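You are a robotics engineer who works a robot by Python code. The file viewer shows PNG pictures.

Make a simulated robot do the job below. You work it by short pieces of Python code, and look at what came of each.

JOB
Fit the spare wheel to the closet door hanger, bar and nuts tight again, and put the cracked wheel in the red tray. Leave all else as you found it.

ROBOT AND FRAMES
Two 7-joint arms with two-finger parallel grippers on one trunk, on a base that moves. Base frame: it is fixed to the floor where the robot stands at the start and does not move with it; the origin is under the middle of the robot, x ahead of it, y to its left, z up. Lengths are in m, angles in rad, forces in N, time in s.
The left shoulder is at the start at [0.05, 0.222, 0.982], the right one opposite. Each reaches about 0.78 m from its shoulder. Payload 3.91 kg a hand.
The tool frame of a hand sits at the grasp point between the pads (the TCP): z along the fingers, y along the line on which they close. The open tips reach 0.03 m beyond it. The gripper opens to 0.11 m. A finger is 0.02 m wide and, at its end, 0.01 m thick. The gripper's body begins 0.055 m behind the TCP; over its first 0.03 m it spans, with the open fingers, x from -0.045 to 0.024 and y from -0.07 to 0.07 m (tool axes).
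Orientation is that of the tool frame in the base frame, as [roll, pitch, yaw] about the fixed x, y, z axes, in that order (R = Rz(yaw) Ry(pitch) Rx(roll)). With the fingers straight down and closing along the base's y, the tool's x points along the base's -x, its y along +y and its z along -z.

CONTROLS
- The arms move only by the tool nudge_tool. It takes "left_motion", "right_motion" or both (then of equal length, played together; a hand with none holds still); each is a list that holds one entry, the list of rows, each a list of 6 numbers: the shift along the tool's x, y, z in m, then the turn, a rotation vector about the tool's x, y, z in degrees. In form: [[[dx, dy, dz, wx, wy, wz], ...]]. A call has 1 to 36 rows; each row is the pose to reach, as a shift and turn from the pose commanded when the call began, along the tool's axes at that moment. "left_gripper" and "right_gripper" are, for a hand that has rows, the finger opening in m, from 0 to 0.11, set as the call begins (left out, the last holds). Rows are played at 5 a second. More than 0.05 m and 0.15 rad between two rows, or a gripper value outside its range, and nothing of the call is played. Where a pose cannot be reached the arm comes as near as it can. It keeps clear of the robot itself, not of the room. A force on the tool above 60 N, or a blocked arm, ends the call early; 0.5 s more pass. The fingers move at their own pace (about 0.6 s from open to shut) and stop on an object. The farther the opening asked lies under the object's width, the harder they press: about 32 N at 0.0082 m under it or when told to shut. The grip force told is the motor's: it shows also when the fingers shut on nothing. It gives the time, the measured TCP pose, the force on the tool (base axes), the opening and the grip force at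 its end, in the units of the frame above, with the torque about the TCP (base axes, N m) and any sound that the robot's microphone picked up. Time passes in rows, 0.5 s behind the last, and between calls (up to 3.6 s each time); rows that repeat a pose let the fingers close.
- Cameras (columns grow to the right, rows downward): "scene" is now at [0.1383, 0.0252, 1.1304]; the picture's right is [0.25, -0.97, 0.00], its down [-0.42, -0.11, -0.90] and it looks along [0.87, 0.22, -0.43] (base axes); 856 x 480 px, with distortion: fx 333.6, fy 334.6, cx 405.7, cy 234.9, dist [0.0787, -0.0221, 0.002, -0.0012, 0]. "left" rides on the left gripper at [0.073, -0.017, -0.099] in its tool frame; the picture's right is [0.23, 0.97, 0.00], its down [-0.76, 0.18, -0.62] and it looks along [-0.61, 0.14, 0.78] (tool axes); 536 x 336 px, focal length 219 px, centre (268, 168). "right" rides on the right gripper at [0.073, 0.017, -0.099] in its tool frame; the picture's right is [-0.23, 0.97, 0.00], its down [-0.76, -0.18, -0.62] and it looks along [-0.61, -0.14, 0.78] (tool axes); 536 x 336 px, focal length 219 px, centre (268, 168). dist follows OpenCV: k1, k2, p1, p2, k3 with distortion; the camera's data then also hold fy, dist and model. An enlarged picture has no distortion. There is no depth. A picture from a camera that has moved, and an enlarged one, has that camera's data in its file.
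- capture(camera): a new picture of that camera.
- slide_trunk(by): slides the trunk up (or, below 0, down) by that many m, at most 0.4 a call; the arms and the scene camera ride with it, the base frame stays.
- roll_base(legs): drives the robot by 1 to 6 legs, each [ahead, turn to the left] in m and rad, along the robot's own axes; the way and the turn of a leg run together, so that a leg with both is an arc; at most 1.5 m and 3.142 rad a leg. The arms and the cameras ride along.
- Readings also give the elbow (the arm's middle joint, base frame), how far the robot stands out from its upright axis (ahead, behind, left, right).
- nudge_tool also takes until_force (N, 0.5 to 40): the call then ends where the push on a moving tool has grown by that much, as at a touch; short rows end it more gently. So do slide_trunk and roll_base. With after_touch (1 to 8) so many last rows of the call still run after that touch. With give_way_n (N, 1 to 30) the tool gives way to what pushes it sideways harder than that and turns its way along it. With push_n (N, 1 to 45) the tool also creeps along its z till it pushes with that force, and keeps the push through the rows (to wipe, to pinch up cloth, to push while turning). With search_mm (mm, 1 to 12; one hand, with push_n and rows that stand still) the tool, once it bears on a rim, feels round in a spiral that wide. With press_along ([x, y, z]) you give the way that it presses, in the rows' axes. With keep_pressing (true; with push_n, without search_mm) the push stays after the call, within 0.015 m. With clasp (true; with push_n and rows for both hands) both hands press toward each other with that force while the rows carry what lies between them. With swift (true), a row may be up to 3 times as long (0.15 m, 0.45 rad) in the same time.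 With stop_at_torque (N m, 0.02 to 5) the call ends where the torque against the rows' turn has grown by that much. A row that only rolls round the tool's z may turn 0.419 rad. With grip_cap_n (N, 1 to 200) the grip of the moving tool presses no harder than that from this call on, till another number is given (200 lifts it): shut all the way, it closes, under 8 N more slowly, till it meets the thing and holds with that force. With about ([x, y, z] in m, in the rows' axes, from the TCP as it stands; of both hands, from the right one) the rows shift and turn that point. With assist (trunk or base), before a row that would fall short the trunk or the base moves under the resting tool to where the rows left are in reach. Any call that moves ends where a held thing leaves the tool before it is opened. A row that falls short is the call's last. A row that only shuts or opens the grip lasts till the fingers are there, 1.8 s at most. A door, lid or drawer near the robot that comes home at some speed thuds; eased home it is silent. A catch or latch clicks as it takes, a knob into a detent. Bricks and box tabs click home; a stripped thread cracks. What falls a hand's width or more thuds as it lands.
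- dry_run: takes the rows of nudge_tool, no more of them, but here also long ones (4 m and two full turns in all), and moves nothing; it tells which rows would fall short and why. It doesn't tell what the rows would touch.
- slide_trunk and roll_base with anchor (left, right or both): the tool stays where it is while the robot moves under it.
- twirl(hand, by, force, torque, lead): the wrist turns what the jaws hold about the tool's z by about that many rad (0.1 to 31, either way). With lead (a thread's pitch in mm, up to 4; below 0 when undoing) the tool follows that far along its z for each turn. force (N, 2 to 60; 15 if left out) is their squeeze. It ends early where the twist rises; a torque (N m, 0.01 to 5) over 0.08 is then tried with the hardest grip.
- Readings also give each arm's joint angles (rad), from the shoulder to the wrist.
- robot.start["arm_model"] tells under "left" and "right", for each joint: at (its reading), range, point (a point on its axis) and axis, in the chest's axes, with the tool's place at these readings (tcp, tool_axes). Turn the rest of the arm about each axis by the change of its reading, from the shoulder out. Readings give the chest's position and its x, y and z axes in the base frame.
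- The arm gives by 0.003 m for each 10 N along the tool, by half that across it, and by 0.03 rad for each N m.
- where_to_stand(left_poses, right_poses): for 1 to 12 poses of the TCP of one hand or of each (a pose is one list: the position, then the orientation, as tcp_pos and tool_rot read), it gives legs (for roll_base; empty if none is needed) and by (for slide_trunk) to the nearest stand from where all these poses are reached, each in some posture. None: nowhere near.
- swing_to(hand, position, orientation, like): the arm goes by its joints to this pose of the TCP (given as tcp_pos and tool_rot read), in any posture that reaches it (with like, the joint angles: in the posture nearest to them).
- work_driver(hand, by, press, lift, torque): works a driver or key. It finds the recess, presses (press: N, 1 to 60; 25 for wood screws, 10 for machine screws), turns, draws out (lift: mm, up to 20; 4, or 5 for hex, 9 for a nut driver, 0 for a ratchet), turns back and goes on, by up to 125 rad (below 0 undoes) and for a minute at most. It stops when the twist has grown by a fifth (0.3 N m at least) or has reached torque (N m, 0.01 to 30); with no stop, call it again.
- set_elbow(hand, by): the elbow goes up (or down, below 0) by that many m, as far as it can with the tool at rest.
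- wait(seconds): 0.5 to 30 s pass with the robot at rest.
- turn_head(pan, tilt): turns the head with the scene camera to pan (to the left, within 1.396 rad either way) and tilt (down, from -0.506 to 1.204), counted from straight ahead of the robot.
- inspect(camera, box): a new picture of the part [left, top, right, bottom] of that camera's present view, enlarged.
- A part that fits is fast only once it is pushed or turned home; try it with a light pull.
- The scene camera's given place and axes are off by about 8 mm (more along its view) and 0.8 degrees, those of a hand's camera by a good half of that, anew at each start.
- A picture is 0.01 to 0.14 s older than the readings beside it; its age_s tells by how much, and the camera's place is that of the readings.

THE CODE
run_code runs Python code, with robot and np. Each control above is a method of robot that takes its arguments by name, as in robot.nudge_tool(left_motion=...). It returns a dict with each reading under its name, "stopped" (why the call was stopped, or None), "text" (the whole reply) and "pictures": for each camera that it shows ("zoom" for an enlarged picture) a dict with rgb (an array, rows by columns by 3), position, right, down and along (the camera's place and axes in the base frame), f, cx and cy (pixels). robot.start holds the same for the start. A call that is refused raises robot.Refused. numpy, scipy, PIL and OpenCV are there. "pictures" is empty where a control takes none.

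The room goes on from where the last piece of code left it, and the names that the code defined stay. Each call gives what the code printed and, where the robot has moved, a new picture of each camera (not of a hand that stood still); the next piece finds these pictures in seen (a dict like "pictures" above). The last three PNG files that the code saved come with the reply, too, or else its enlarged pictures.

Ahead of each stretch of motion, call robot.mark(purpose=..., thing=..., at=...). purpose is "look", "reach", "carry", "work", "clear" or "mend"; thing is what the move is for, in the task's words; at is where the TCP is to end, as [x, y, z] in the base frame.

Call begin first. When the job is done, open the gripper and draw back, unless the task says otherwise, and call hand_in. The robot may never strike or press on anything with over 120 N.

Request:
begin()

```text
The code runs in /workdir/runs/start0.
time_s: 0.0
left_tcp_pos: [0.4674, 0.3079, 0.9752]
left_tool_rot: [3.141, 0.001, -3.141]
left_ft_force: [0.2, 0.4, -0.6]
left_wrist_torque: [0.0, 0.01, -0.02]
left_opening: 0.11
left_finger_force: 0.0
left_joint angles: [1.833, 0.89, -1.347, 1.457, 1.698, -2.011, 0.614]
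left_elbow: [0.244, 0.441, 1.0392]
right_tcp_pos: [0.3918, -0.0975, 0.9323]
right_tool_rot: [-3.141, 0.0, 3.14]
right_ft_force: [-0.2, -0.6, -0.3]
right_wrist_torque: [-0.02, -0.02, 0.02]
right_opening: 0.11
right_finger_force: 0.1
right_joint angles: [1.724, 0.539, -1.281, 1.826, -1.34, 1.888, -1.798]
right_elbow: [0.3107, -0.3625, 1.0293]
trunk travel left (down, up): [-0.224, 0.258]
robot x, y, heading: [0.0035, -0.0012, 0.002]
stands out: [0.516, 0.293, 0.507, 0.423]
chest position: [0.0001, -0.0004, 0.9821]
chest axes: [[1.0, 0.0, 0.0], [0.0, 1.0, 0.0], [0.0, 0.0, 1.0]]
head pan, tilt: [0.251, 0.443]
at 0 s; pictures: scene, right, left
```

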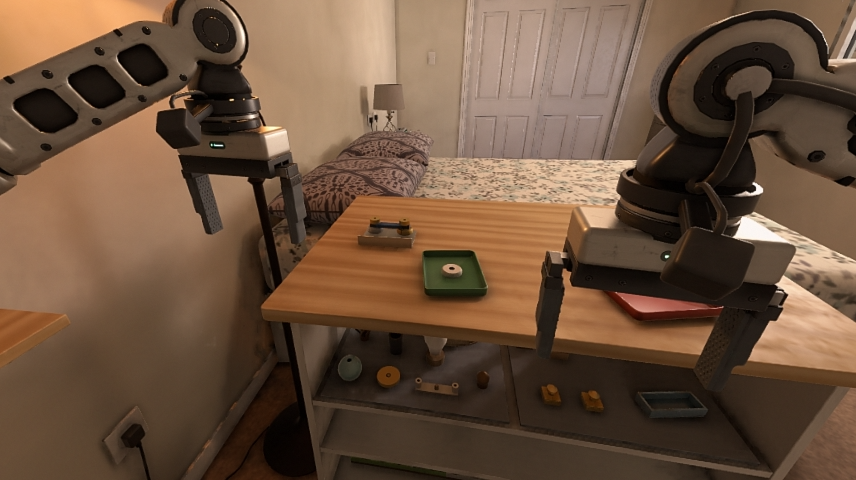

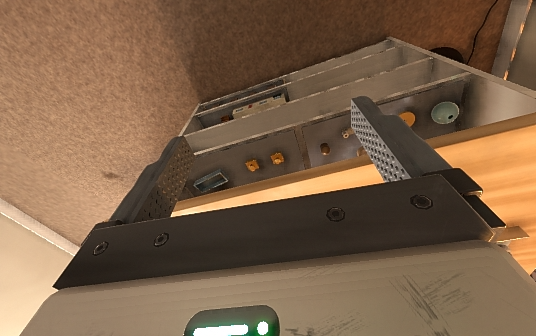

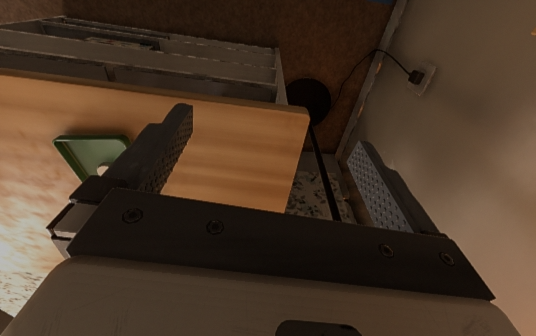

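```python
from PIL import Image
import json
print({k:(v if k not in('pictures','text') else '...') for k,v in robot.start.items()})
def save(p,name,scale=1):
    im=Image.fromarray(np.asarray(p['rgb']).astype(np.uint8))
    if scale!=1: im=im.resize((int(im.width*scale),int(im.height*scale)),Image.LANCZOS)
    im.save(name)
r=robot.inspect(camera='scene',box=[340,195,440,265]); z1=r['pictures']['zoom']; print(r['text']); print({k:v for k,v in z1.items() if k!='rgb'}, z1['rgb'].shape)
save(z1,'z1.png')
r=robot.inspect(camera='scene',box=[405,235,505,305]); z2=r['pictures']['zoom']; save(z2,'z2.png')
r=robot.inspect(camera='scene',box=[320,320,720,440]); z3=r['pictures']['zoom']; save(z3,'z3.png')
```

```text
{'stopped': None, 'text': '...', 'time_s': 0.0, 'left_tcp_pos': [0.4674, 0.3079, 0.9752], 'left_tool_rot': [3.141, 0.001, -3.141], 'left_ft_force': [0.2, 0.4, -0.6], 'left_wrist_torque': [0.0, 0.01, -0.02], 'left_opening': 0.11, 'left_finger_force': 0.0, 'left_joint angles': [1.833, 0.89, -1.347, 1.457, 1.698, -2.011, 0.614], 'left_elbow': [0.244, 0.441, 1.0392], 'right_tcp_pos': [0.3918, -0.0975, 0.9323], 'right_tool_rot': [-3.141, 0.0, 3.14], 'right_ft_force': [-0.2, -0.6, -0.3], 'right_wrist_torque': [-0.02, -0.02, 0.02], 'right_opening': 0.11, 'right_finger_force': 0.1, 'right_joint angles': [1.724, 0.539, -1.281, 1.826, -1.34, 1.888, -1.798], 'right_elbow': [0.3107, -0.3625, 1.0293], 'trunk travel left (down, up)': [-0.224, 0.258], 'robot x, y, heading': [0.0035, -0.0012, 0.002], 'stands out': [0.516, 0.293, 0.507, 0.423], 'chest position': [0.0001, -0.0004, 0.9821], 'chest axes': [[1.0, 0.0, 0.0], [0.0, 1.0, 0.0], [0.0, 0.0, 1.0]], 'head pan, tilt': [0.251, 0.443], 'pictures': '...', 'arm_model': {'left': {'at': [1.8319, 0.89029, -1.34774, 1.45683, 1.69803, -2.0101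, 0.61366], 'range': [[-1.15192, 2.96706], [-0.40143, 2.56563], [-2.56563, 2.56563], [0.03491, 2.51327], [-2.86234, 2.86234], [-2.00713, 2.00713], [-3.00197, 3.00197]], 'point': [[0.05, 0.1578, 0.0], [0.05, 0.2222, 0.0], [0.1043, 0.2916, 0.0145], [0.2444, 0.4413, 0.0565], [0.3231, 0.4101, 0.098], [0.468, 0.308, 0.1813], [0.468, 0.308, 0.1263]], 'axis': [[0.0, -1.0, 0.0], [-0.2582, 0.0, 0.9661], [-0.6078, -0.7773, -0.1624], [0.418, -0.1392, -0.8977], [-0.7399, 0.5212, -0.4253], [-0.5758, -0.8176, -0.0001], [-0.0001, 0.0, 1.0]], 'slides': [False, False, False, False, False, False, False], 'tcp': [0.468, 0.308, -0.0087], 'tool_axes': [[-1.0, -0.0001, -0.0001], [-0.0001, 1.0, 0.0], [0.0001, 0.0, -1.0]]}, 'right': {'at': [1.72404, 0.53966, -1.28125, 1.82614, -1.34076, 1.88897, -1.79804], 'range': [[-1.15192, 2.96706], [-0.40143, 2.56563], [-2.56563, 2.56563], [0.03491, 2.51327], [-2.86234, 2.86234], [-2.00713, 2.00713], [-3.00197, 3.00197]], 'point': [[0.05, -0.1578, 0.0], [0.05, -0.2222, 0.0], [0.1257, -0.2681, 0.0117], [0.3112, -0.3587, 0.0461], [0.3496, -0.2792, 0.0793], [0.3916, -0.098, 0.1405], [0.3916, -0.098, 0.0855]], 'axis': [[0.0, -1.0, 0.0], [0.1527, 0.0, -0.9883], [0.8479, -0.5138, 0.131], [-0.2913, -0.245, 0.9247], [0.2145, 0.9253, 0.3127], [-0.9741, 0.2259, -0.0004], [0.0003, -0.0003, -1.0]], 'slides': [False, False, False, False, False, False, False], 'tcp': [0.3917, -0.098, -0.0495], 'tool_axes': [[-1.0, 0.0006, -0.0003], [0.0006, 1.0, -0.0003], [0.0003, -0.0003, -1.0]]}}}
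6.87 times; it has an f, cx and cy of its own
{'position': array([0.1383, 0.0252, 1.1304]), 'right': array([ 0.2486, -0.9686,  0.    ]), 'down': array([-0.4155, -0.1067, -0.9033]), 'along': array([ 0.8749,  0.2246, -0.429 ]), 'f': 2291.7, 'cx': 534.7, 'cy': 273.0, 'age_s': 0.025} (479, 856, 3)
at 0 s; pictures: z1.png, z2.png, z3.png
```

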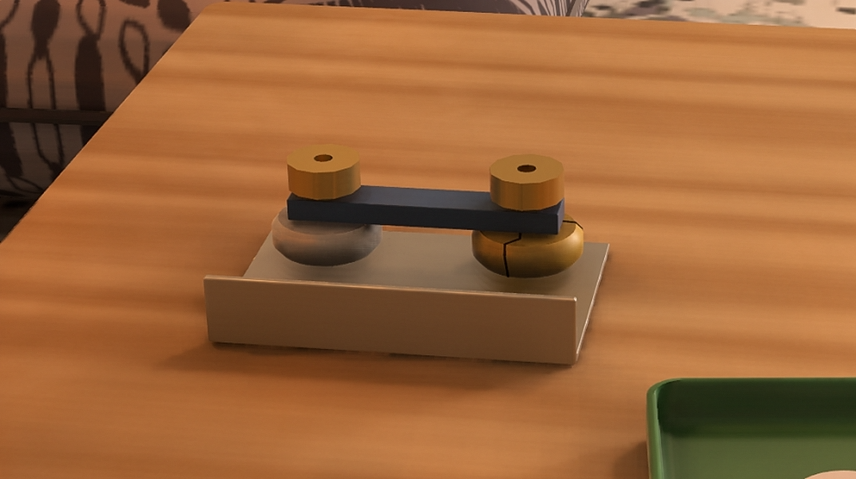

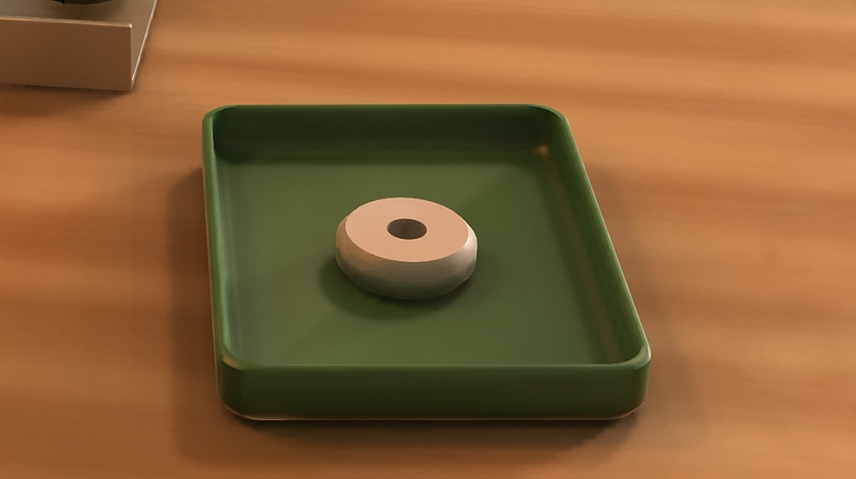

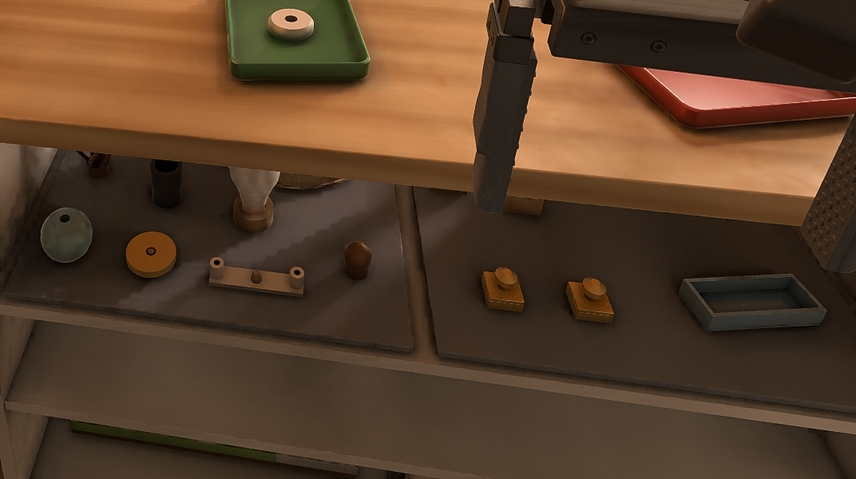

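```python
import cv2
from scipy.spatial.transform import Rotation as Rot
P0=robot.start['pictures']
for k,p in P0.items(): print(k,{a:b for a,b in p.items() if a!='rgb'})
def ray(p,u,v):
    if 'dist' in p and p['dist'] is not None:
        K=np.array([[p['f'],0,p['cx']],[0,p.get('fy',p['f']),p['cy']],[0,0,1]])
        x,y=cv2.undistortPoints(np.array([[[u,v]]],float),K,np.array(p['dist'],float))[0,0]
    else:
        x=(u-p['cx'])/p['f'];y=(v-p['cy'])/p['f']
    d=np.array(p['along'])+x*np.array(p['right'])+y*np.array(p['down'])
    return np.array(p['position'],float),d/np.linalg.norm(d)
def onz(p,u,v,z):
    o,d=ray(p,u,v);return o+d*(z-o[2])/d[2]
def tri(obs):
    A=np.zeros((3,3));b=np.zeros(3);rs=[ray(*o) for o in obs]
    for o,d in rs:
        M=np.eye(3)-np.outer(d,d);A+=M;b+=M@o
    X=np.linalg.solve(A,b)
    return X,[np.linalg.norm(np.cross(X-o,d)) for o,d in rs]
def proj(p,X):
    X=np.atleast_2d(X)-np.array(p['position'])
    z=X@np.array(p['along']);x=X@np.array(p['right'])/z;y=X@np.array(p['down'])/z
    if 'dist' in p and p['dist'] is not None:
        k1,k2,p1,p2,k3=p['dist'];r2=x*x+y*y;s=1+k1*r2+k2*r2*r2+k3*r2**3
        x,y=x*s+2*p1*x*y+p2*(r2+2*x*x),y*s+p1*(r2+2*y*y)+2*p2*x*y
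    return np.c_[p['cx']+p['f']*x,p['cy']+p.get('fy',p['f'])*y]
za=robot.inspect(camera='scene',box=[230,270,330,340])['pictures']['zoom'];save(za,'z1.png')
zb=robot.inspect(camera='left',box=[265,80,355,140])['pictures']['zoom'];save(zb,'z2.png')
zc=robot.inspect(camera='left',box=[45,120,155,200])['pictures']['zoom'];save(zc,'z3.png')
```

```text
scene {'position': array([0.1383, 0.0252, 1.1304]), 'right': array([ 0.2486, -0.9686,  0.    ]), 'down': array([-0.4155, -0.1067, -0.9033]), 'along': array([ 0.8749,  0.2246, -0.429 ]), 'f': 333.6, 'cx': 405.7, 'cy': 234.9, 'fy': 334.6, 'dist': array([ 0.0787, -0.0221,  0.002 , -0.0012,  0.    ]), 'model': 'radial', 'age_s': 0.025}
right {'position': array([ 0.3174, -0.0807,  1.0324]), 'right': array([2.277e-01, 9.737e-01, 5.000e-04]), 'down': array([ 0.761 , -0.1783,  0.6238]), 'along': array([ 0.6075, -0.1417, -0.7816]), 'f': 219.2, 'cx': 268.0, 'cy': 168.0, 'age_s': 0.027}
left {'position': array([0.3953, 0.2922, 1.073 ]), 'right': array([-2.270e-01,  9.739e-01, -8.000e-04]), 'down': array([0.7616, 0.178 , 0.6231]), 'along': array([ 0.607 ,  0.1408, -0.7822]), 'f': 219.2, 'cx': 268.0, 'cy': 168.0, 'age_s': 0.024}
at 0 s; pictures: z1.png, z2.png, z3.png
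```

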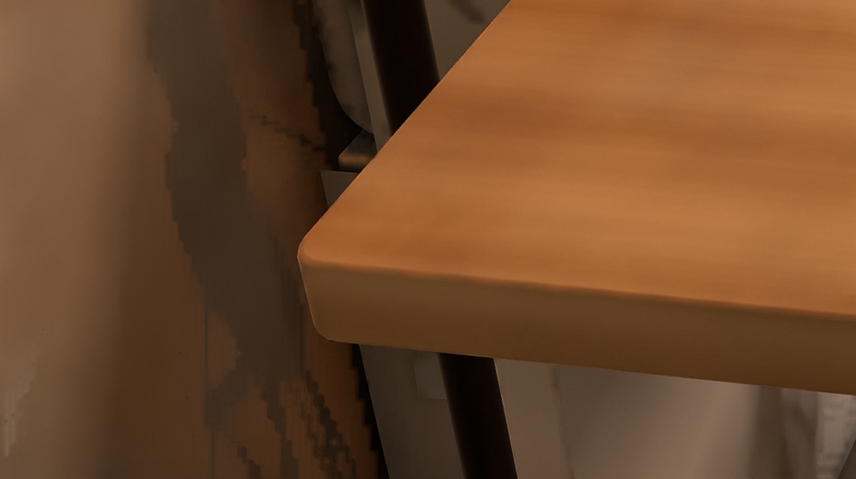

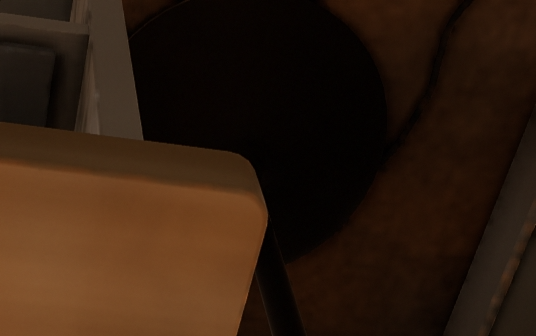

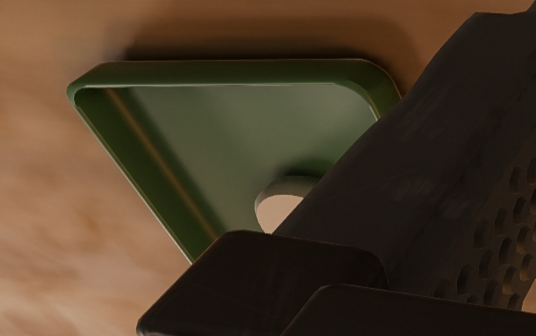

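```python
print(tri([(za,300,258),(zb,266,203)]))
print(tri([(za,322,338),(zb,243,155)]))
print(tri([(z2,645,360),(zc,70,90)]))
print(tri([(z2,226,360),(zc,352,88)]))
print(tri([(z2,630,415),(zc,108,62)]))
for zt in (0.72,0.73,0.74,0.75):
    print(zt,'plate front bottom',onz(z1,209,342,zt),onz(z1,575,364,zt),'far right',onz(z1,609,244,zt+.003))
```

```text
(array([0.52277276, 0.37944104, 0.7746413 ]), [np.float64(0.005650560627876916), np.float64(0.0056505606278770435)])
(array([0.51951305, 0.37509347, 0.75335448]), [np.float64(0.00549445119856759), np.float64(0.005494451198567606)])
(array([0.64328695, 0.01212743, 0.79266854]), [np.float64(0.005712822604092645), np.float64(0.005712822604092705)])
(array([0.61524956, 0.11453648, 0.79562636]), [np.float64(0.004207060874693045), np.float64(0.004207060874692762)])
(array([0.64061337, 0.01449201, 0.77682631]), [np.float64(0.006129206442986061), np.float64(0.006129206442985991)])
0.72 plate front bottom [0.88233092 0.34820208 0.72      ] [0.89998164 0.20470588 0.72      ] far right [1.00488653 0.21500899 0.723     ]
0.73 plate front bottom [0.86420151 0.34033166 0.73      ] [0.88142215 0.20033195 0.73      ] far right [0.98361539 0.21034995 0.733     ]
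0.74 plate front bottom [0.8460721  0.33246123 0.74      ] [0.86286265 0.19595803 0.74      ] far right [0.96234424 0.20569092 0.743     ]
0.75 plate front bottom [0.82794269 0.32459081 0.75      ] [0.84430316 0.1915841  0.75      ] far right [0.94107309 0.20103189 0.753     ]
at 0 s; pictures: none, as the robot has not moved
```

```python
np.set_printoptions(precision=4,suppress=True)
S=P0['scene'];zt=0.775
for n,(u,v) in dict(nl=(262,308),n1=(430,326),n2=(600,346),n3=(850,378),fl=(357,196),f2=(570,205),r1=(760,217),r2=(855,320),red1=(640,320),red2=(607,295),red3=(720,316),g1=(425,297),g2=(486,297),g3=(423,255),g4=(474,255)).items():
    print(n,onz(S,u,v,zt))
print('plate',onz(z1,209,342,zt),onz(z1,575,364,zt),onz(z1,609,244,zt+.003))
for h in (0.035,0.04,0.045):print('nuts',onz(z1,323,158,zt+h),onz(z1,527,168,zt+h))
print('spare',onz(z2,406,229,zt+0.018))
save(S,'s.png',2)
zr=robot.inspect(camera='scene',box=[560,200,856,380])['pictures']['zoom'];save(zr,'z1.png')
zh=robot.inspect(camera='scene',box=[352,208,422,254])['pictures']['zoom'];save(zh,'z2.png')
```

```text
nl [0.5271 0.3742 0.775 ]
n1 [0.5505 0.0915 0.775 ]
n2 [ 0.5739 -0.1517  0.775 ]
n3 [ 0.5987 -0.4382  0.775 ]
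fl [1.1106 0.4396 0.775 ]
f2 [ 1.189  -0.2147  0.775 ]
r1 [ 1.2074 -0.6702  0.775 ]
r2 [ 0.743  -0.5423  0.775 ]
red1 [ 0.6533 -0.2261  0.775 ]
red2 [ 0.7132 -0.1955  0.775 ]
red3 [ 0.6987 -0.3491  0.775 ]
g1 [0.6228 0.114  0.775 ]
g2 [0.6504 0.0093 0.775 ]
g3 [0.7729 0.1488 0.775 ]
g4 [0.8011 0.0403 0.775 ]
plate [0.7826 0.3049 0.775 ] [0.7979 0.1806 0.775 ] [0.8879 0.1894 0.778 ]
nuts [0.8672 0.292  0.81  ] [0.8765 0.2176 0.81  ]
nuts [0.8558 0.2878 0.815 ] [0.865  0.2146 0.815 ]
nuts [0.8444 0.2836 0.82  ] [0.8535 0.2116 0.82  ]
spare [0.702  0.0777 0.793 ]
at 0 s; pictures: s.png, z1.png, z2.png
```

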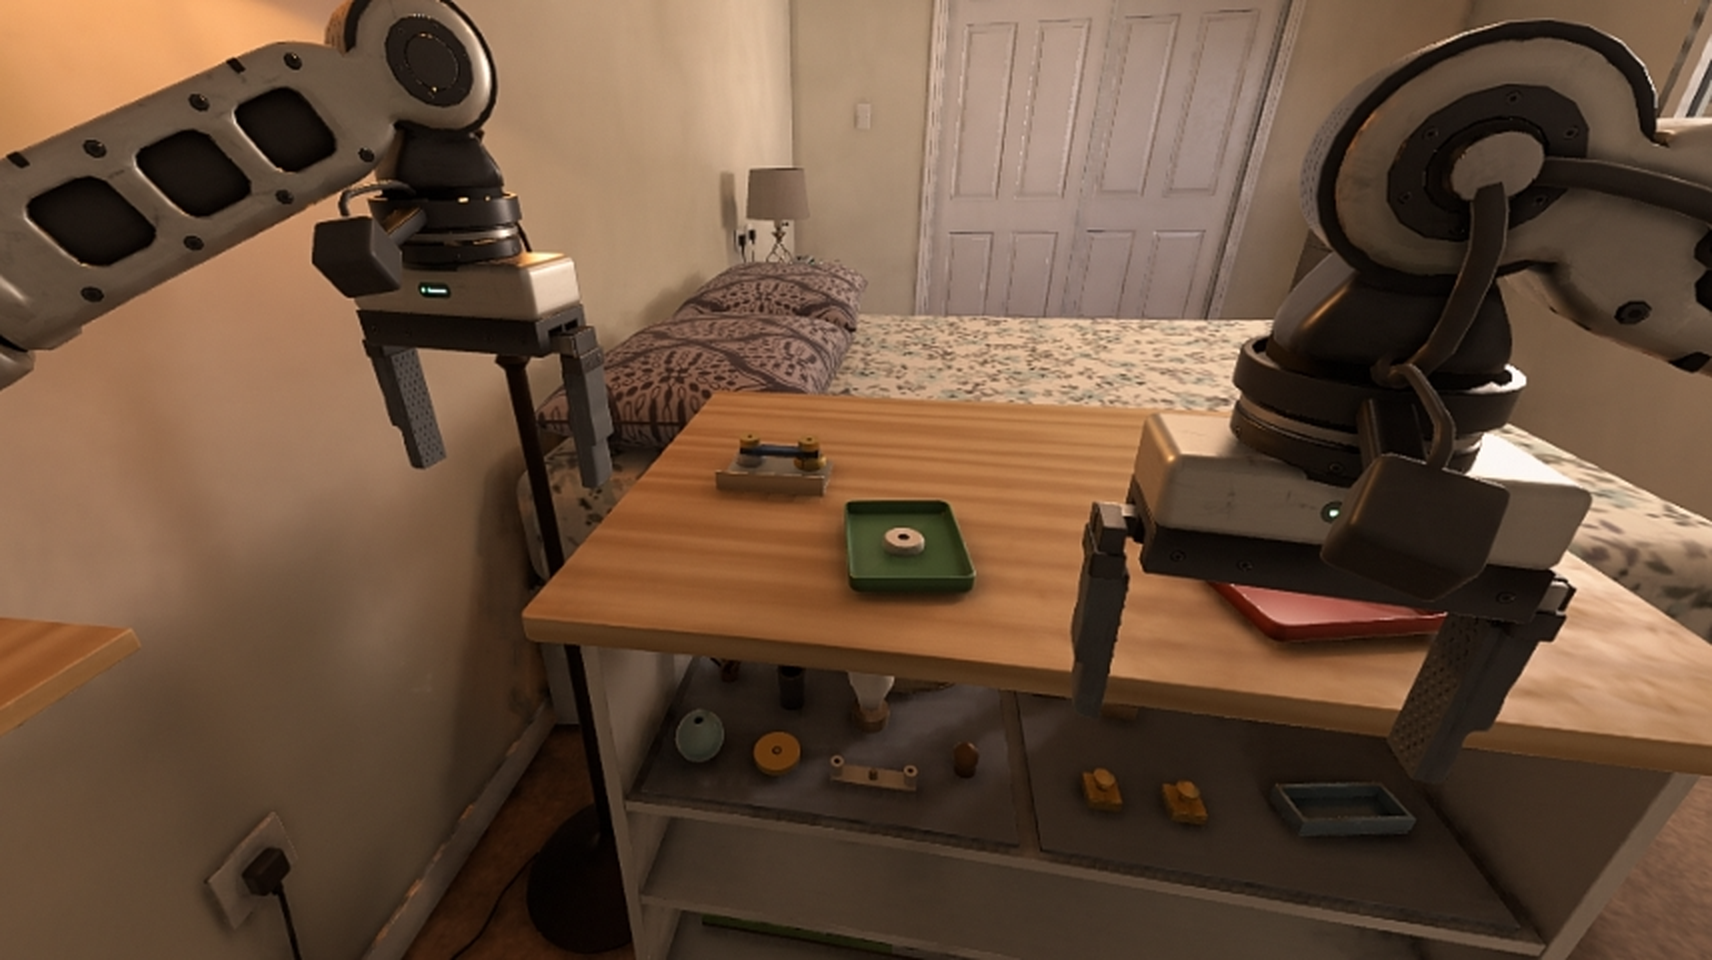

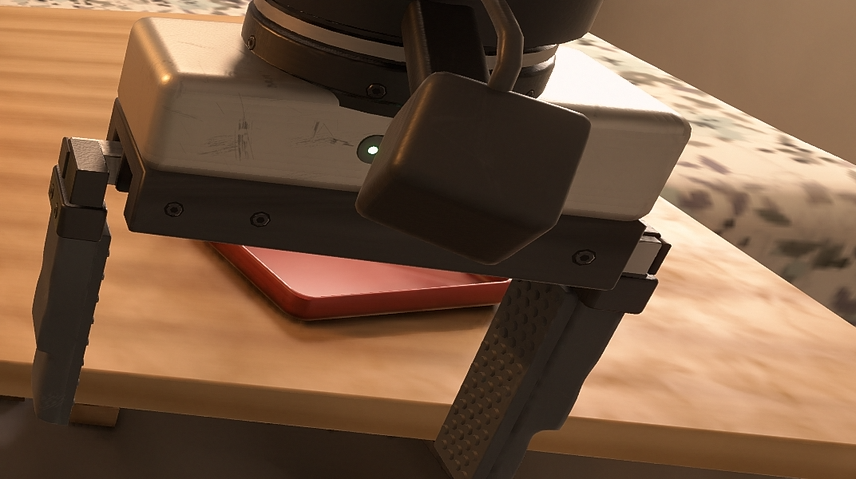

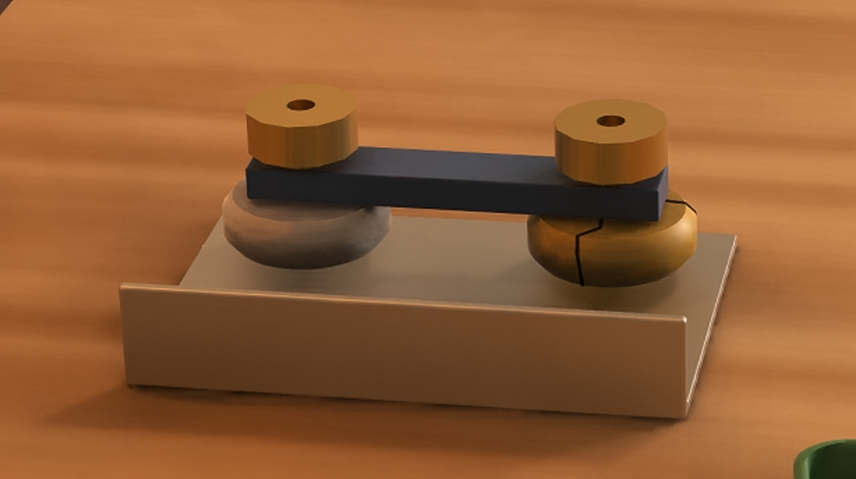

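```python
def Rdown(yaw): # yaw=0: tool x along -x, y along +y
    return Rot.from_euler('z',yaw).as_matrix()@np.diag([-1.,1,-1])
def rpy(R): return list(Rot.from_matrix(R).as_euler('xyz'))
def pose(p,R): return [float(a) for a in list(p)+rpy(R)]
L=[pose([0.845,0.284,0.84],Rdown(0.12)),pose([0.854,0.212,0.81],Rdown(0.12)),pose([0.702,0.078,0.81],Rdown(0.12))]
for extra in ([],[pose([0.72,-0.27,0.81],Rdown(-0.5))]):
    try:
        r=robot.where_to_stand(left_poses=L+extra);print(r['text'])
    except Exception as e: print(e)
    try:
        r=robot.where_to_stand(right_poses=L+extra);print('R',r['text'])
    except Exception as e: print(e)
for x in (0.9,0.95,1.0,1.05,1.1):
    try:
        r=robot.where_to_stand(left_poses=[pose([x,0.22,0.82],Rdown(0))],right_poses=[pose([x,-0.22,0.82],Rdown(0))]);print(x,r['text'])
    except Exception as e: print(e)
```

```text
legs: [[0.0, -0.244], [0.3092, 0.0], [0.0, -0.017]]
by: 0.0
R legs: [[0.0, 0.588], [0.2704, 0.0], [0.0, 0.459]]
by: 0.0
legs: [[0.0, -0.244], [0.3092, 0.0], [0.0, -0.279]]
by: 0.0
R legs: [[0.0, 0.588], [0.2704, 0.0], [0.0, 0.459]]
by: 0.0
0.9 legs: [[0.0, -0.244], [0.3092, 0.0], [0.0, 0.244]]
by: 0.0
0.95 legs: None
by: None
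1.0 legs: None
by: None
1.05 legs: None
by: None
1.1 legs: None
by: None
at 0 s; pictures: scene
```

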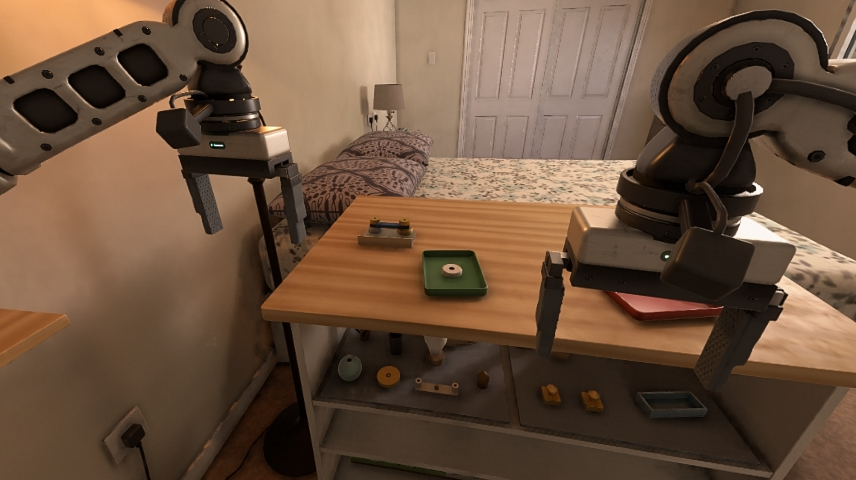

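```python
from scipy.optimize import least_squares
AM=robot.start['arm_model']
def fk(hand,q,full=False):
    m=AM[hand];R=np.eye(3);t=np.zeros(3);pts=[]
    for i in range(7):
        a=np.array(m['axis'][i]);a=a/np.linalg.norm(a);p=np.array(m['point'][i])
        pts.append(R@p+t)
        Ri=Rot.from_rotvec(a*(q[i]-m['at'][i])).as_matrix()
        t=t+R@(p-Ri@p);R=R@Ri
    U,_,Vt=np.linalg.svd(np.array(m['tool_axes']).T)
    if full: return R@np.array(m['tcp'])+t,R@U@Vt,np.array(pts)
    return R@np.array(m['tcp'])+t,R@U@Vt
def ik(hand,p,R,base,q0=None):
    x,y,h,z=base;Rb=Rot.from_euler('z',h).as_matrix()
    pc=Rb.T@(np.array(p)-[x,y,z]);Rc=Rb.T@R
    m=AM[hand];lo,hi=np.array(m['range']).T
    q0=np.clip(np.array(m['at'] if q0 is None else q0),lo+1e-3,hi-1e-3)
    def f(q):
        a,B=fk(hand,q);return np.r_[a-pc,0.2*Rot.from_matrix(Rc.T@B).as_rotvec(),0.002*(q-q0)]
    s=least_squares(f,q0,bounds=(lo,hi))
    el=Rb@fk(hand,s.x,True)[2][3]+[x,y,z]
    return s.x,np.linalg.norm(s.fun[:6]),el
def Rtool(zdir,ydir):
    z=np.array(zdir,float);z/=np.linalg.norm(z);y=np.array(ydir,float);y-=z*(y@z);y/=np.linalg.norm(y)
    return np.c_[np.cross(y,z),y,z]
for base in [(0.29,0,0,1.05),(0.288,-0.029,-0.2,1.05),(0.288,-0.029,-0.2,0.982),(0.288,-0.029,-0.2,1.1)]:
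    print(base)
    for n,p,R in [('Lnut',[0.845,0.284,0.84],Rdown(0.12)),('Lnut hi',[0.845,0.284,0.92],Rdown(0.12)),('Rwheel',[0.854,0.212,0.815],Rdown(0.12)),('spare',[0.702,0.078,0.81],Rdown(0.12)),('red',[0.72,-0.28,0.81],Rdown(0))]:
        print(' ',n,*ik('left',p,R,base))
    u=np.array([-np.sin(.12),np.cos(.12),0]);t=np.radians(55)
    print('  hold',*ik('right',[0.8,0.175,0.8],Rtool(u*np.sin(t)+[0,0,-np.cos(t)],[np.cos(.12),np.sin(.12),0]),base))
```

```text
(0.29, 0, 0, 1.05)
  Lnut [ 1.4841  0.6986 -1.4854  1.1779  1.4983 -1.5729  0.5964] 1.244683124542859e-05 [0.58   0.3984 1.0308]
  Lnut hi [ 1.6234  0.6857 -1.4496  1.1563  1.5459 -1.7288  0.591 ] 1.3457100642240434e-05 [0.5824 0.3953 1.0652]
  Rwheel [ 1.4461  0.5339 -1.5     1.1296  1.4709 -1.5316  0.7138] 1.5584955085641005e-05 [0.6045 0.3565 1.0183]
  spare [ 1.3761  0.5088 -1.5018  1.8114  1.3998 -1.5856  1.4152] 3.251251032674009e-05 [0.6048 0.3498 0.9992]
  red [ 1.4208 -0.4014 -1.5709  0.9275  1.4084 -1.2969  1.334 ] 0.07088872293807064 [0.6032 0.0875 1.0102]
  hold [ 1.1452 -0.0817 -1.2401  0.8018 -1.2711  0.9765 -1.161 ] 3.583649275153412e-05 [ 0.6114 -0.1791  0.9341]
(0.288, -0.029, -0.2, 1.05)
  Lnut [ 1.4777  1.1019 -1.5026  1.3861  1.5323 -1.5486  0.6031] 1.4081844650876068e-05 [0.5808 0.4001 1.0372]
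  Lnut hi [ 1.6248  1.0875 -1.4481  1.3665  1.5609 -1.7431  0.5995] 7.785734187596558e-06 [0.5841 0.3972 1.0608]
  Rwheel [ 1.4279  0.9477 -1.5023  1.3855  1.4978 -1.5089  0.7571] 1.4953511864984391e-05 [0.6112 0.367  1.0243]
  spare [ 1.3682  0.8925 -1.5066  2.0422  1.4155 -1.545   1.4675] 3.9322545796467694e-05 [0.6191 0.3543 1.0105]
  red [ 1.4525 -0.4014 -1.5705  0.6649  1.466  -1.4986  1.2692] 0.004512285936026487 [ 0.6134 -0.0057  1.0186]
  hold [ 1.258  -0.4014 -1.5662  0.5294 -0.8896  0.8685 -1.3365] 0.027357445500949557 [ 0.5678 -0.175   0.9682]
(0.288, -0.029, -0.2, 0.982)
  Lnut [ 1.6026  1.093  -1.4561  1.3744  1.5573 -1.714   0.6012] 8.80296226621424e-06 [0.5831 0.3983 0.9892]
  Lnut hi [ 1.7545  1.0348 -1.4099  1.2866  1.5729 -1.9032  0.5796] 4.362414657596817e-06 [0.5922 0.3869 1.016 ]
  Rwheel [ 1.55    0.9517 -1.4623  1.3946  1.5429 -1.659   0.7609] 1.0439820901809766e-05 [0.6121 0.3676 0.9802]
  spare [ 1.5266  0.8955 -1.4553  2.0556  1.5844 -1.6555  1.479 ] 3.470656760141456e-05 [0.6223 0.3543 0.9754]
  red [ 1.6114 -0.4014 -1.5664  0.6723  1.6023 -1.581   1.274 ] 0.0035058920687248323 [ 0.6151 -0.006   0.9929]
  hold [ 1.4022 -0.4014 -1.5645  0.5609 -0.8262  0.934  -1.2412] 0.01919605257041479 [ 0.5768 -0.1768  0.9375]
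(0.288, -0.029, -0.2, 1.1)
  Lnut [ 1.385   1.0845 -1.5327  1.3584  1.5124 -1.4294  0.5963] 1.7228020405055824e-05 [0.5827 0.397  1.0718]
  Lnut hi [ 1.5327  1.1026 -1.4823  1.3879  1.5441 -1.6215  0.6038] 1.188269113699607e-05 [0.5811 0.4002 1.096 ]
  Rwheel [ 1.3384  0.923  -1.5276  1.3423  1.4659 -1.4009  0.7451] 1.7549044346973103e-05 [0.6126 0.3618 1.0558]
  spare [ 1.2561  0.8748 -1.5417  1.9964  1.2988 -1.4617  1.4535] 4.289625037741673e-05 [0.6163 0.3512 1.0367]
  red [ 1.3376 -0.4014 -1.5721  0.6401  1.3678 -1.4259  1.2536] 0.008037482695335859 [ 0.6082 -0.0046  1.0385]
  hold [ 1.1571 -0.4014 -1.567   0.4972 -0.9248  0.8151 -1.414 ] 0.03683109704052815 [ 0.5585 -0.1731  0.9931]
at 0 s; pictures: none, as the robot has not moved
```

```python
base=(0.284,-0.021,-0.15,0.982)
for n,p,R in [('Lnut',[0.845,0.284,0.84],Rdown(0.12)),('red',[0.72,-0.25,0.82],Rdown(0))]:
    print(' ',n,*ik('left',p,R,base))
robot.mark(purpose='reach',thing='closet door hanger',at=[0.79,0.215,0.975])
r=robot.roll_base(legs=[[0.285,-0.15]]);print(r['text'])
LOG=[r]
```

```text
Lnut [ 1.6002  0.9777 -1.4528  1.3047  1.5492 -1.7127  0.5963] 6.920916227292624e-06 [0.5825 0.397  0.9897]
  red [ 1.6329 -0.4014 -1.5594  0.6958  1.6171 -1.6019  1.2482] 0.0013751830051344036 [0.6092 0.0184 0.9987]
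time_s: 2.1
left_tcp_pos: [0.7912, 0.2153, 0.9732]
left_tool_rot: [3.141, 0.0, 2.995]
left_ft_force: [0.2, 0.6, -0.5]
left_wrist_torque: [0.0, -0.01, 0.02]
left_opening: 0.11
left_finger_force: 0.2
left_joint angles: [1.833, 0.89, -1.347, 1.457, 1.698, -2.011, 0.614]
left_elbow: [0.5907, 0.3798, 1.042]
right_tcp_pos: [0.6568, -0.1746, 0.933]
right_tool_rot: [-3.14, 0.0, 2.996]
right_ft_force: [0.2, -0.4, 0.2]
right_wrist_torque: [-0.02, 0.01, -0.01]
right_opening: 0.11
right_finger_force: 0.2
right_joint angles: [1.724, 0.539, -1.281, 1.826, -1.34, 1.888, -1.798]
right_elbow: [0.5376, -0.4219, 1.0266]
trunk travel left (down, up): [-0.224, 0.258]
robot x, y, heading: [0.2838, -0.0233, -0.15]
stands out: [0.516, 0.293, 0.507, 0.423]
chest position: [0.2832, -0.0208, 0.9828]
chest axes: [[0.9893, -0.1458, 0.0002], [0.1458, 0.9893, -0.0001], [-0.0002, 0.0001, 1.0]]
head pan, tilt: [0.251, 0.443]
at 2 s; pictures: scene, right, left
```

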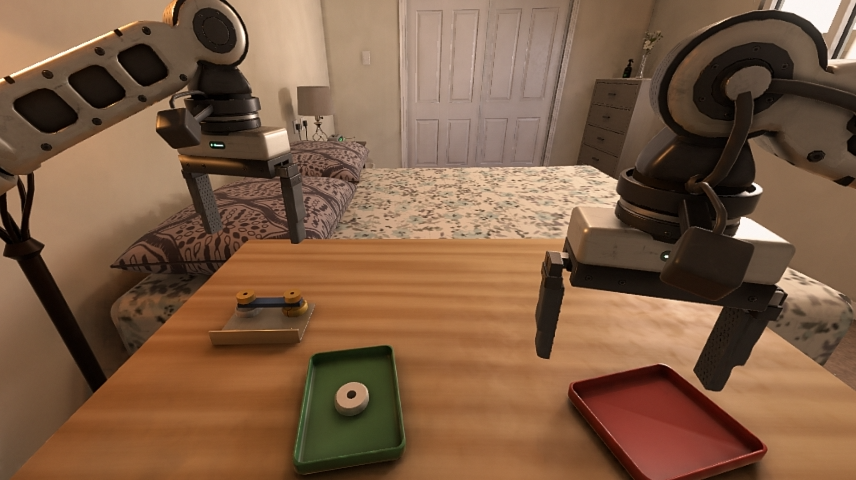

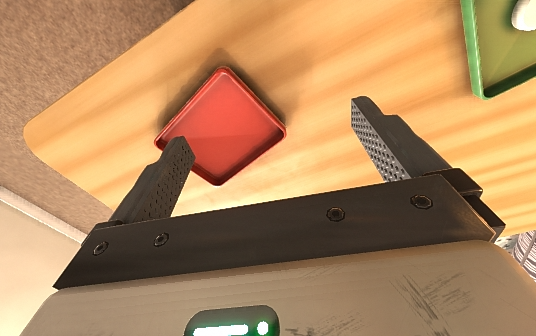

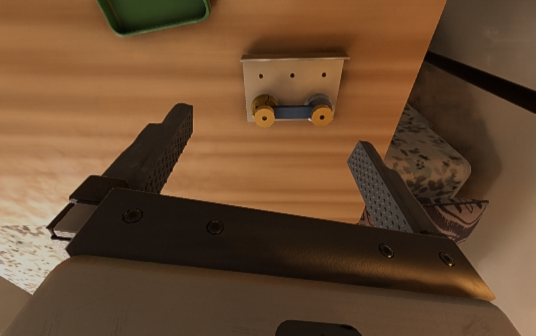

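```python
P1=dict(seen)
def zoom(cam,box,name=None,scale=1):
    p=robot.inspect(camera=cam,box=[int(b) for b in box])['pictures']['zoom']
    if name: save(p,name,scale)
    return p
a1=zoom('left',[232,50,360,132],'z1.png',2)
b1=zoom('scene',[200,280,325,352],'z2.png')
c1=zoom('scene',[280,340,420,480],'z3.png')
for p in (a1,b1,c1):print({k:v for k,v in p.items() if k!='rgb'},p['rgb'].shape)
```

```text
{'position': array([0.7167, 0.2089, 1.0727]), 'right': array([-0.0827,  0.9966,  0.0002]), 'down': array([0.7785, 0.0645, 0.6243]), 'along': array([ 0.6221,  0.0518, -0.7812]), 'f': 898.4, 'cx': 153.3, 'cy': 483.5, 'age_s': 0.046} (336, 536, 3)
{'position': array([ 0.4237, -0.0159,  1.1305]), 'right': array([ 0.1048, -0.9945,  0.0001]), 'down': array([-0.4264, -0.0451, -0.9034]), 'along': array([ 0.8985,  0.0946, -0.4287]), 'f': 2237.8, 'cx': 1364.6, 'cy': -292.0, 'age_s': 0.046} (479, 856, 3)
{'position': array([ 0.4237, -0.0159,  1.1305]), 'right': array([ 0.1048, -0.9945,  0.0001]), 'down': array([-0.4264, -0.0451, -0.9034]), 'along': array([ 0.8985,  0.0946, -0.4287]), 'f': 1203.8, 'cx': 624.6, 'cy': -370.7, 'age_s': 0.046} (479, 856, 3)
at 2 s; pictures: z1.png, z2.png, z3.png
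```

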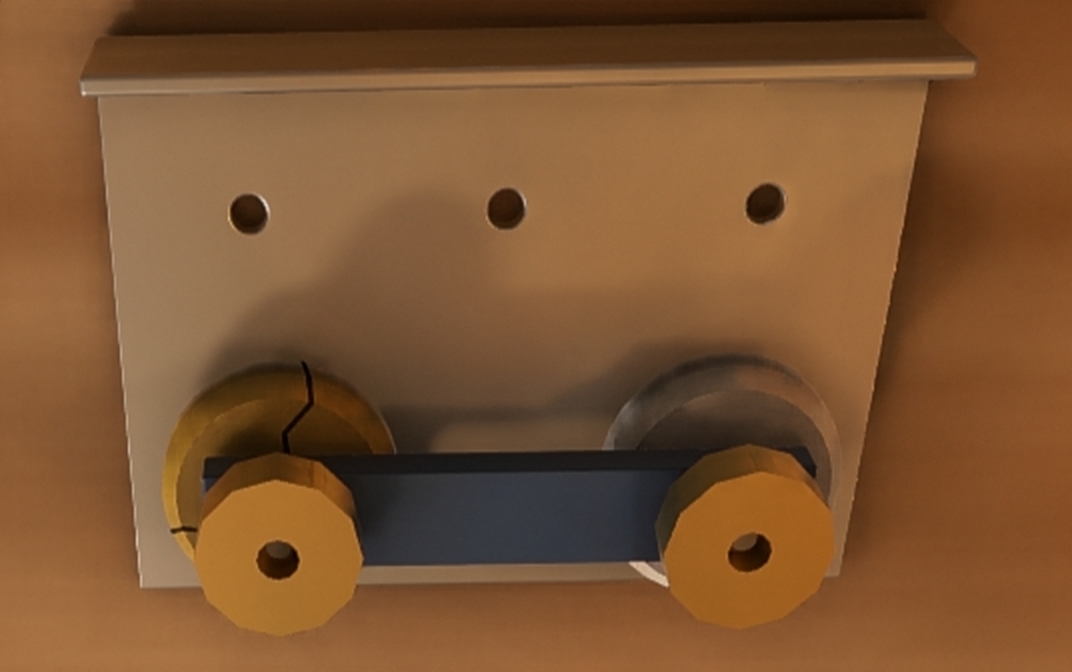

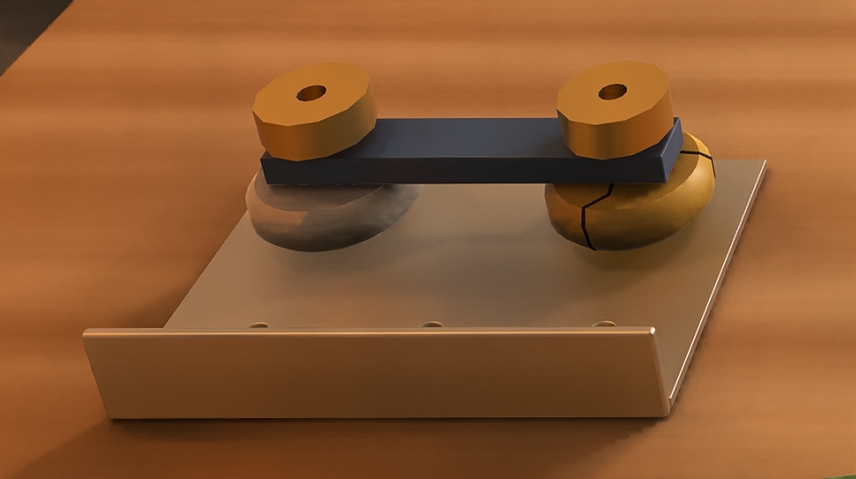

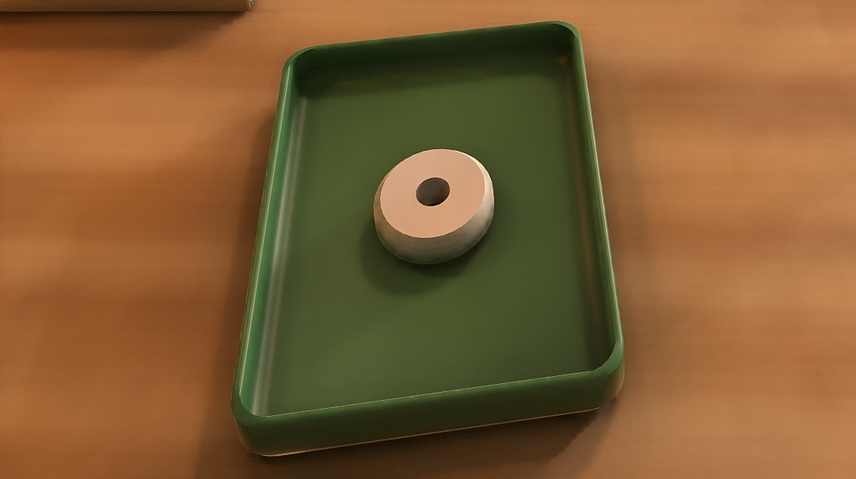

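```python
print('Lnut',tri([(a1,749/2,552/2),(b1,311.5,93)]),tri([(z1,323,158),(b1,311.5,93)]))
print('Rnut',tri([(a1,278/2,560/2),(b1,612.5,91.5)]),tri([(z1,527,168),(b1,612.5,91.5)]))
print('plate far R',tri([(a1,140/2,587/2),(b1,766,160)]),tri([(z1,609,244),(b1,766,160)]))
print('spare',tri([(z2,406,229),(c1,432.5,191.5)]))
f1=zoom('left',[135,90,225,160],'z1.png',2)
f2=zoom('left',[325,125,415,195],'z2.png',2)
f3=zoom('scene',[170,150,330,255],'z3.png')
```

```text
Lnut (array([0.8348, 0.2831, 0.819 ]), [np.float64(0.004033538796803341), np.float64(0.004033538796803572)]) (array([0.8339, 0.2786, 0.8232]), [np.float64(0.0018790937537615311), np.float64(0.0018790937537613243)])
Rnut (array([0.8431, 0.2118, 0.818 ]), [np.float64(0.0039709949752440915), np.float64(0.003970994975243935)]) (array([0.8389, 0.2066, 0.8251]), [np.float64(0.0017082294098667438), np.float64(0.0017082294098668496)])
plate far R (array([0.8694, 0.1882, 0.7797]), [np.float64(0.004411082799198862), np.float64(0.00441108279919898)]) (array([0.865 , 0.1831, 0.7877]), [np.float64(0.0016325094698617366), np.float64(0.0016325094698617828)])
spare (array([0.6893, 0.0755, 0.8001]), [np.float64(0.0011590234343757796), np.float64(0.0011590234343757003)])
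at 2 s; pictures: z1.png, z2.png, z3.png
```

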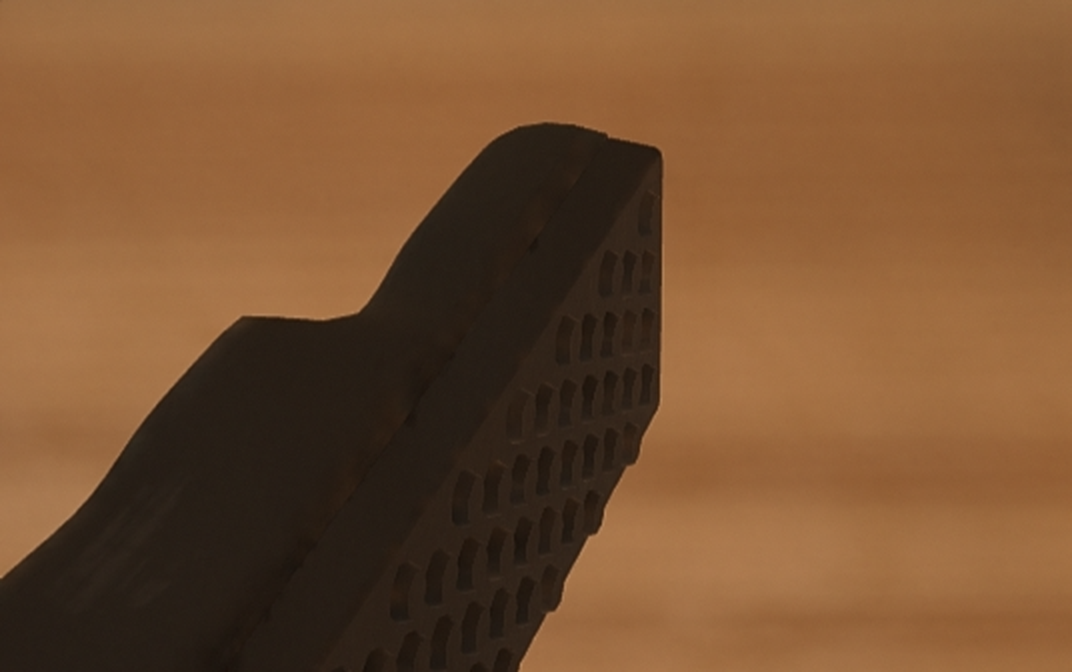

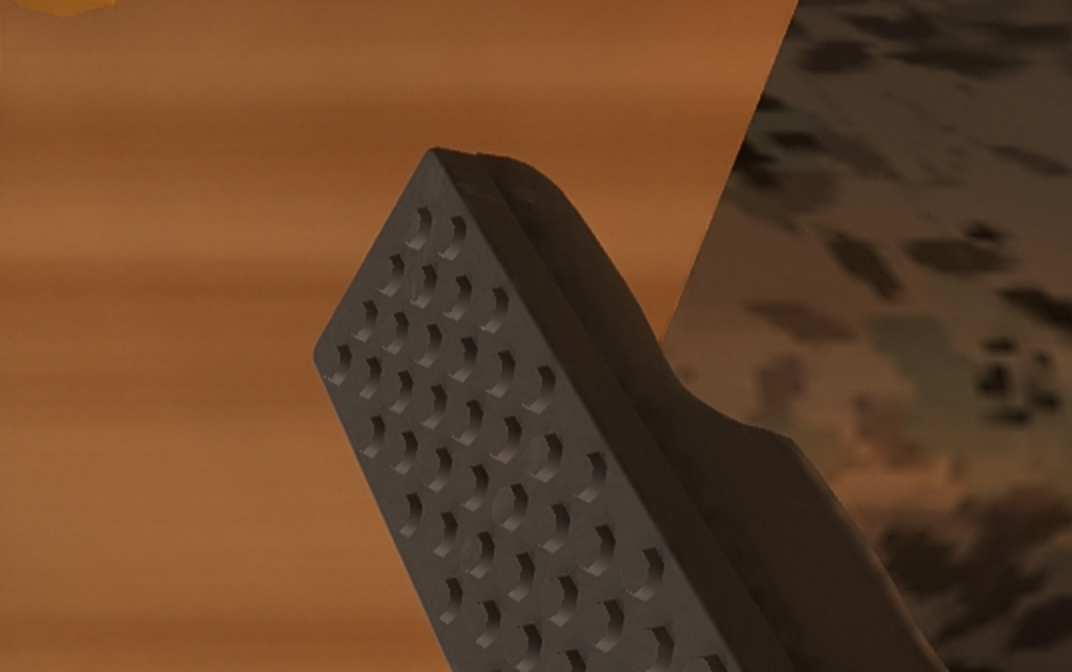

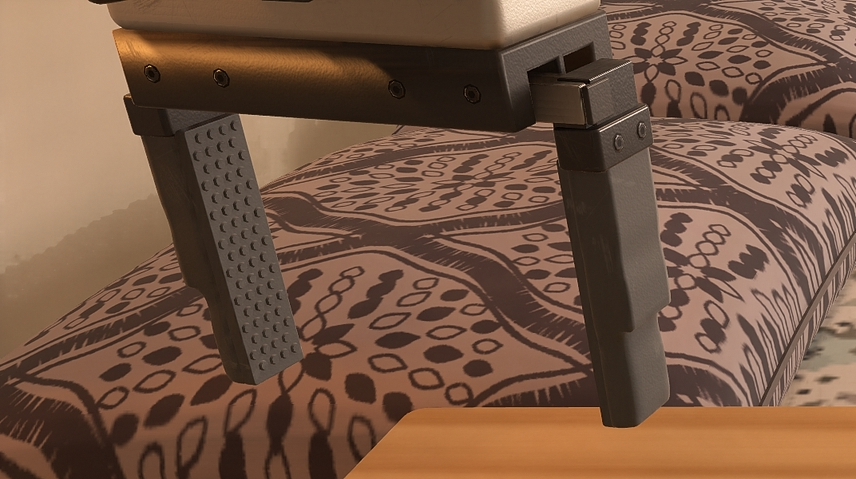

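```python
def orth(M):
    U,_,Vt=np.linalg.svd(M);return U@Vt
CN={'left':(np.array([0.073,-0.017,-0.099]),orth(np.array([[0.2272,0.9738,0],[-0.7613,0.1777,-0.6235],[-0.6072,0.1417,0.7819]]).T)),
    'right':(np.array([0.073,0.017,-0.099]),orth(np.array([[-0.2272,0.9738,0],[-0.7613,-0.1777,-0.6235],[-0.6072,-0.1417,0.7819]]).T))}
def camR(p): return orth(np.c_[p['right'],p['down'],p['along']])
def tool_from(r,hand='left',pic=None,verbose=False):
    ps=[np.array(r[hand+'_tcp_pos'])];Rs=[Rot.from_euler('xyz',r[hand+'_tool_rot']).as_matrix()]
    if pic is not None:
        Rt=camR(pic)@CN[hand][1].T;ps.append(np.array(pic['position'])-Rt@CN[hand][0]);Rs.append(Rt)
    a,B=fk(hand,r[hand+'_joint angles']);C=orth(np.array(r['chest axes']).T)
    pf=C@a+r['chest position']
    if verbose: print('tcp/cam/fk',*ps,pf)
    return np.mean(ps,0),orth(np.mean(Rs,0))
T1=tool_from(LOG[0],'left',a1,True);T0=tool_from(robot.start,'left',P0['left'],True)
tool_from(LOG[0],'right',P1['right'],True);tool_from(robot.start,'right',P0['right'],True)
def nrm(p,u,v):
    o,d=ray(p,u,v);R=np.c_[p['right'],p['down'],p['along']];c=np.linalg.solve(R,d);return c[:2]/c[2]
FING=[((0.01,-0.0558,0.03),nrm(f1,663/2,150/2)),((-0.01,-0.0558,0.03),nrm(f1,660/2,408/2)),((0.01,0.0558,0.03),nrm(f2,432/2,146/2)),((-0.01,0.0558,0.03),nrm(f2,312/2,355/2))]
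for X,n in FING:
    c,R=CN['left'];d=R@np.r_[n,1];print(X,c+d*(0.03-c[2])/d[2])
def res(x):
    c=CN['left'][0]+x[:3];R=CN['left'][1]@Rot.from_rotvec(x[3:6]).as_matrix();out=[]
    for X,n in FING:
        X=np.array(X)+[np.sign(X[0])*x[6],np.sign(X[1])*x[7],0]
        v=R.T@(X-c);out+=list((v[:2]/v[2]-n)/0.0015)
    return np.r_[out,x[:3]/0.003,x[3:6]/0.005,x[6]/0.001,x[7]/0.0005]
s=least_squares(res,np.zeros(8));print(s.x,s.fun)
for X,uv in [((0.01,0.0558,0.03),(255,384)),((-0.01,0.0558,0.03),(302,358))]:
    print(proj(f3,T1[0]+T1[1]@X),uv,f3['f'])
```

```text
tcp/cam/fk [0.7912 0.2153 0.9732] [0.7915 0.2151 0.9738] [0.791  0.2156 0.9748]
tcp/cam/fk [0.4674 0.3079 0.9752] [0.4683 0.3091 0.974 ] [0.468  0.3075 0.9741]
tcp/cam/fk [ 0.6568 -0.1746  0.933 ] [ 0.6564 -0.1736  0.9321] [ 0.6564 -0.1744  0.9334]
tcp/cam/fk [ 0.3918 -0.0975  0.9323] [ 0.3904 -0.0977  0.9334] [ 0.3917 -0.098   0.9327]
(0.01, -0.0558, 0.03) [ 0.01   -0.0494  0.03  ]
(-0.01, -0.0558, 0.03) [-0.0091 -0.0492  0.03  ]
(0.01, 0.0558, 0.03) [0.0106 0.0615 0.03  ]
(-0.01, 0.0558, 0.03) [-0.0085  0.0615  0.03  ]
[-0.0002 -0.0058 -0.0006 -0.0005 -0.0034  0.0034 -0.0004 -0.0001] [ 0.1635 -0.1876 -0.2203 -0.1073 -0.2356  0.0572  0.1464  0.2698 -0.0677
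 -1.9373 -0.2119 -0.099  -0.6813  0.6878 -0.3619 -0.1683]
[[252.1471 387.0152]] (255, 384) 1537.2
[[302.7048 358.8569]] (302, 358) 1537.2
at 2 s; pictures: none, as the robot has not moved
```

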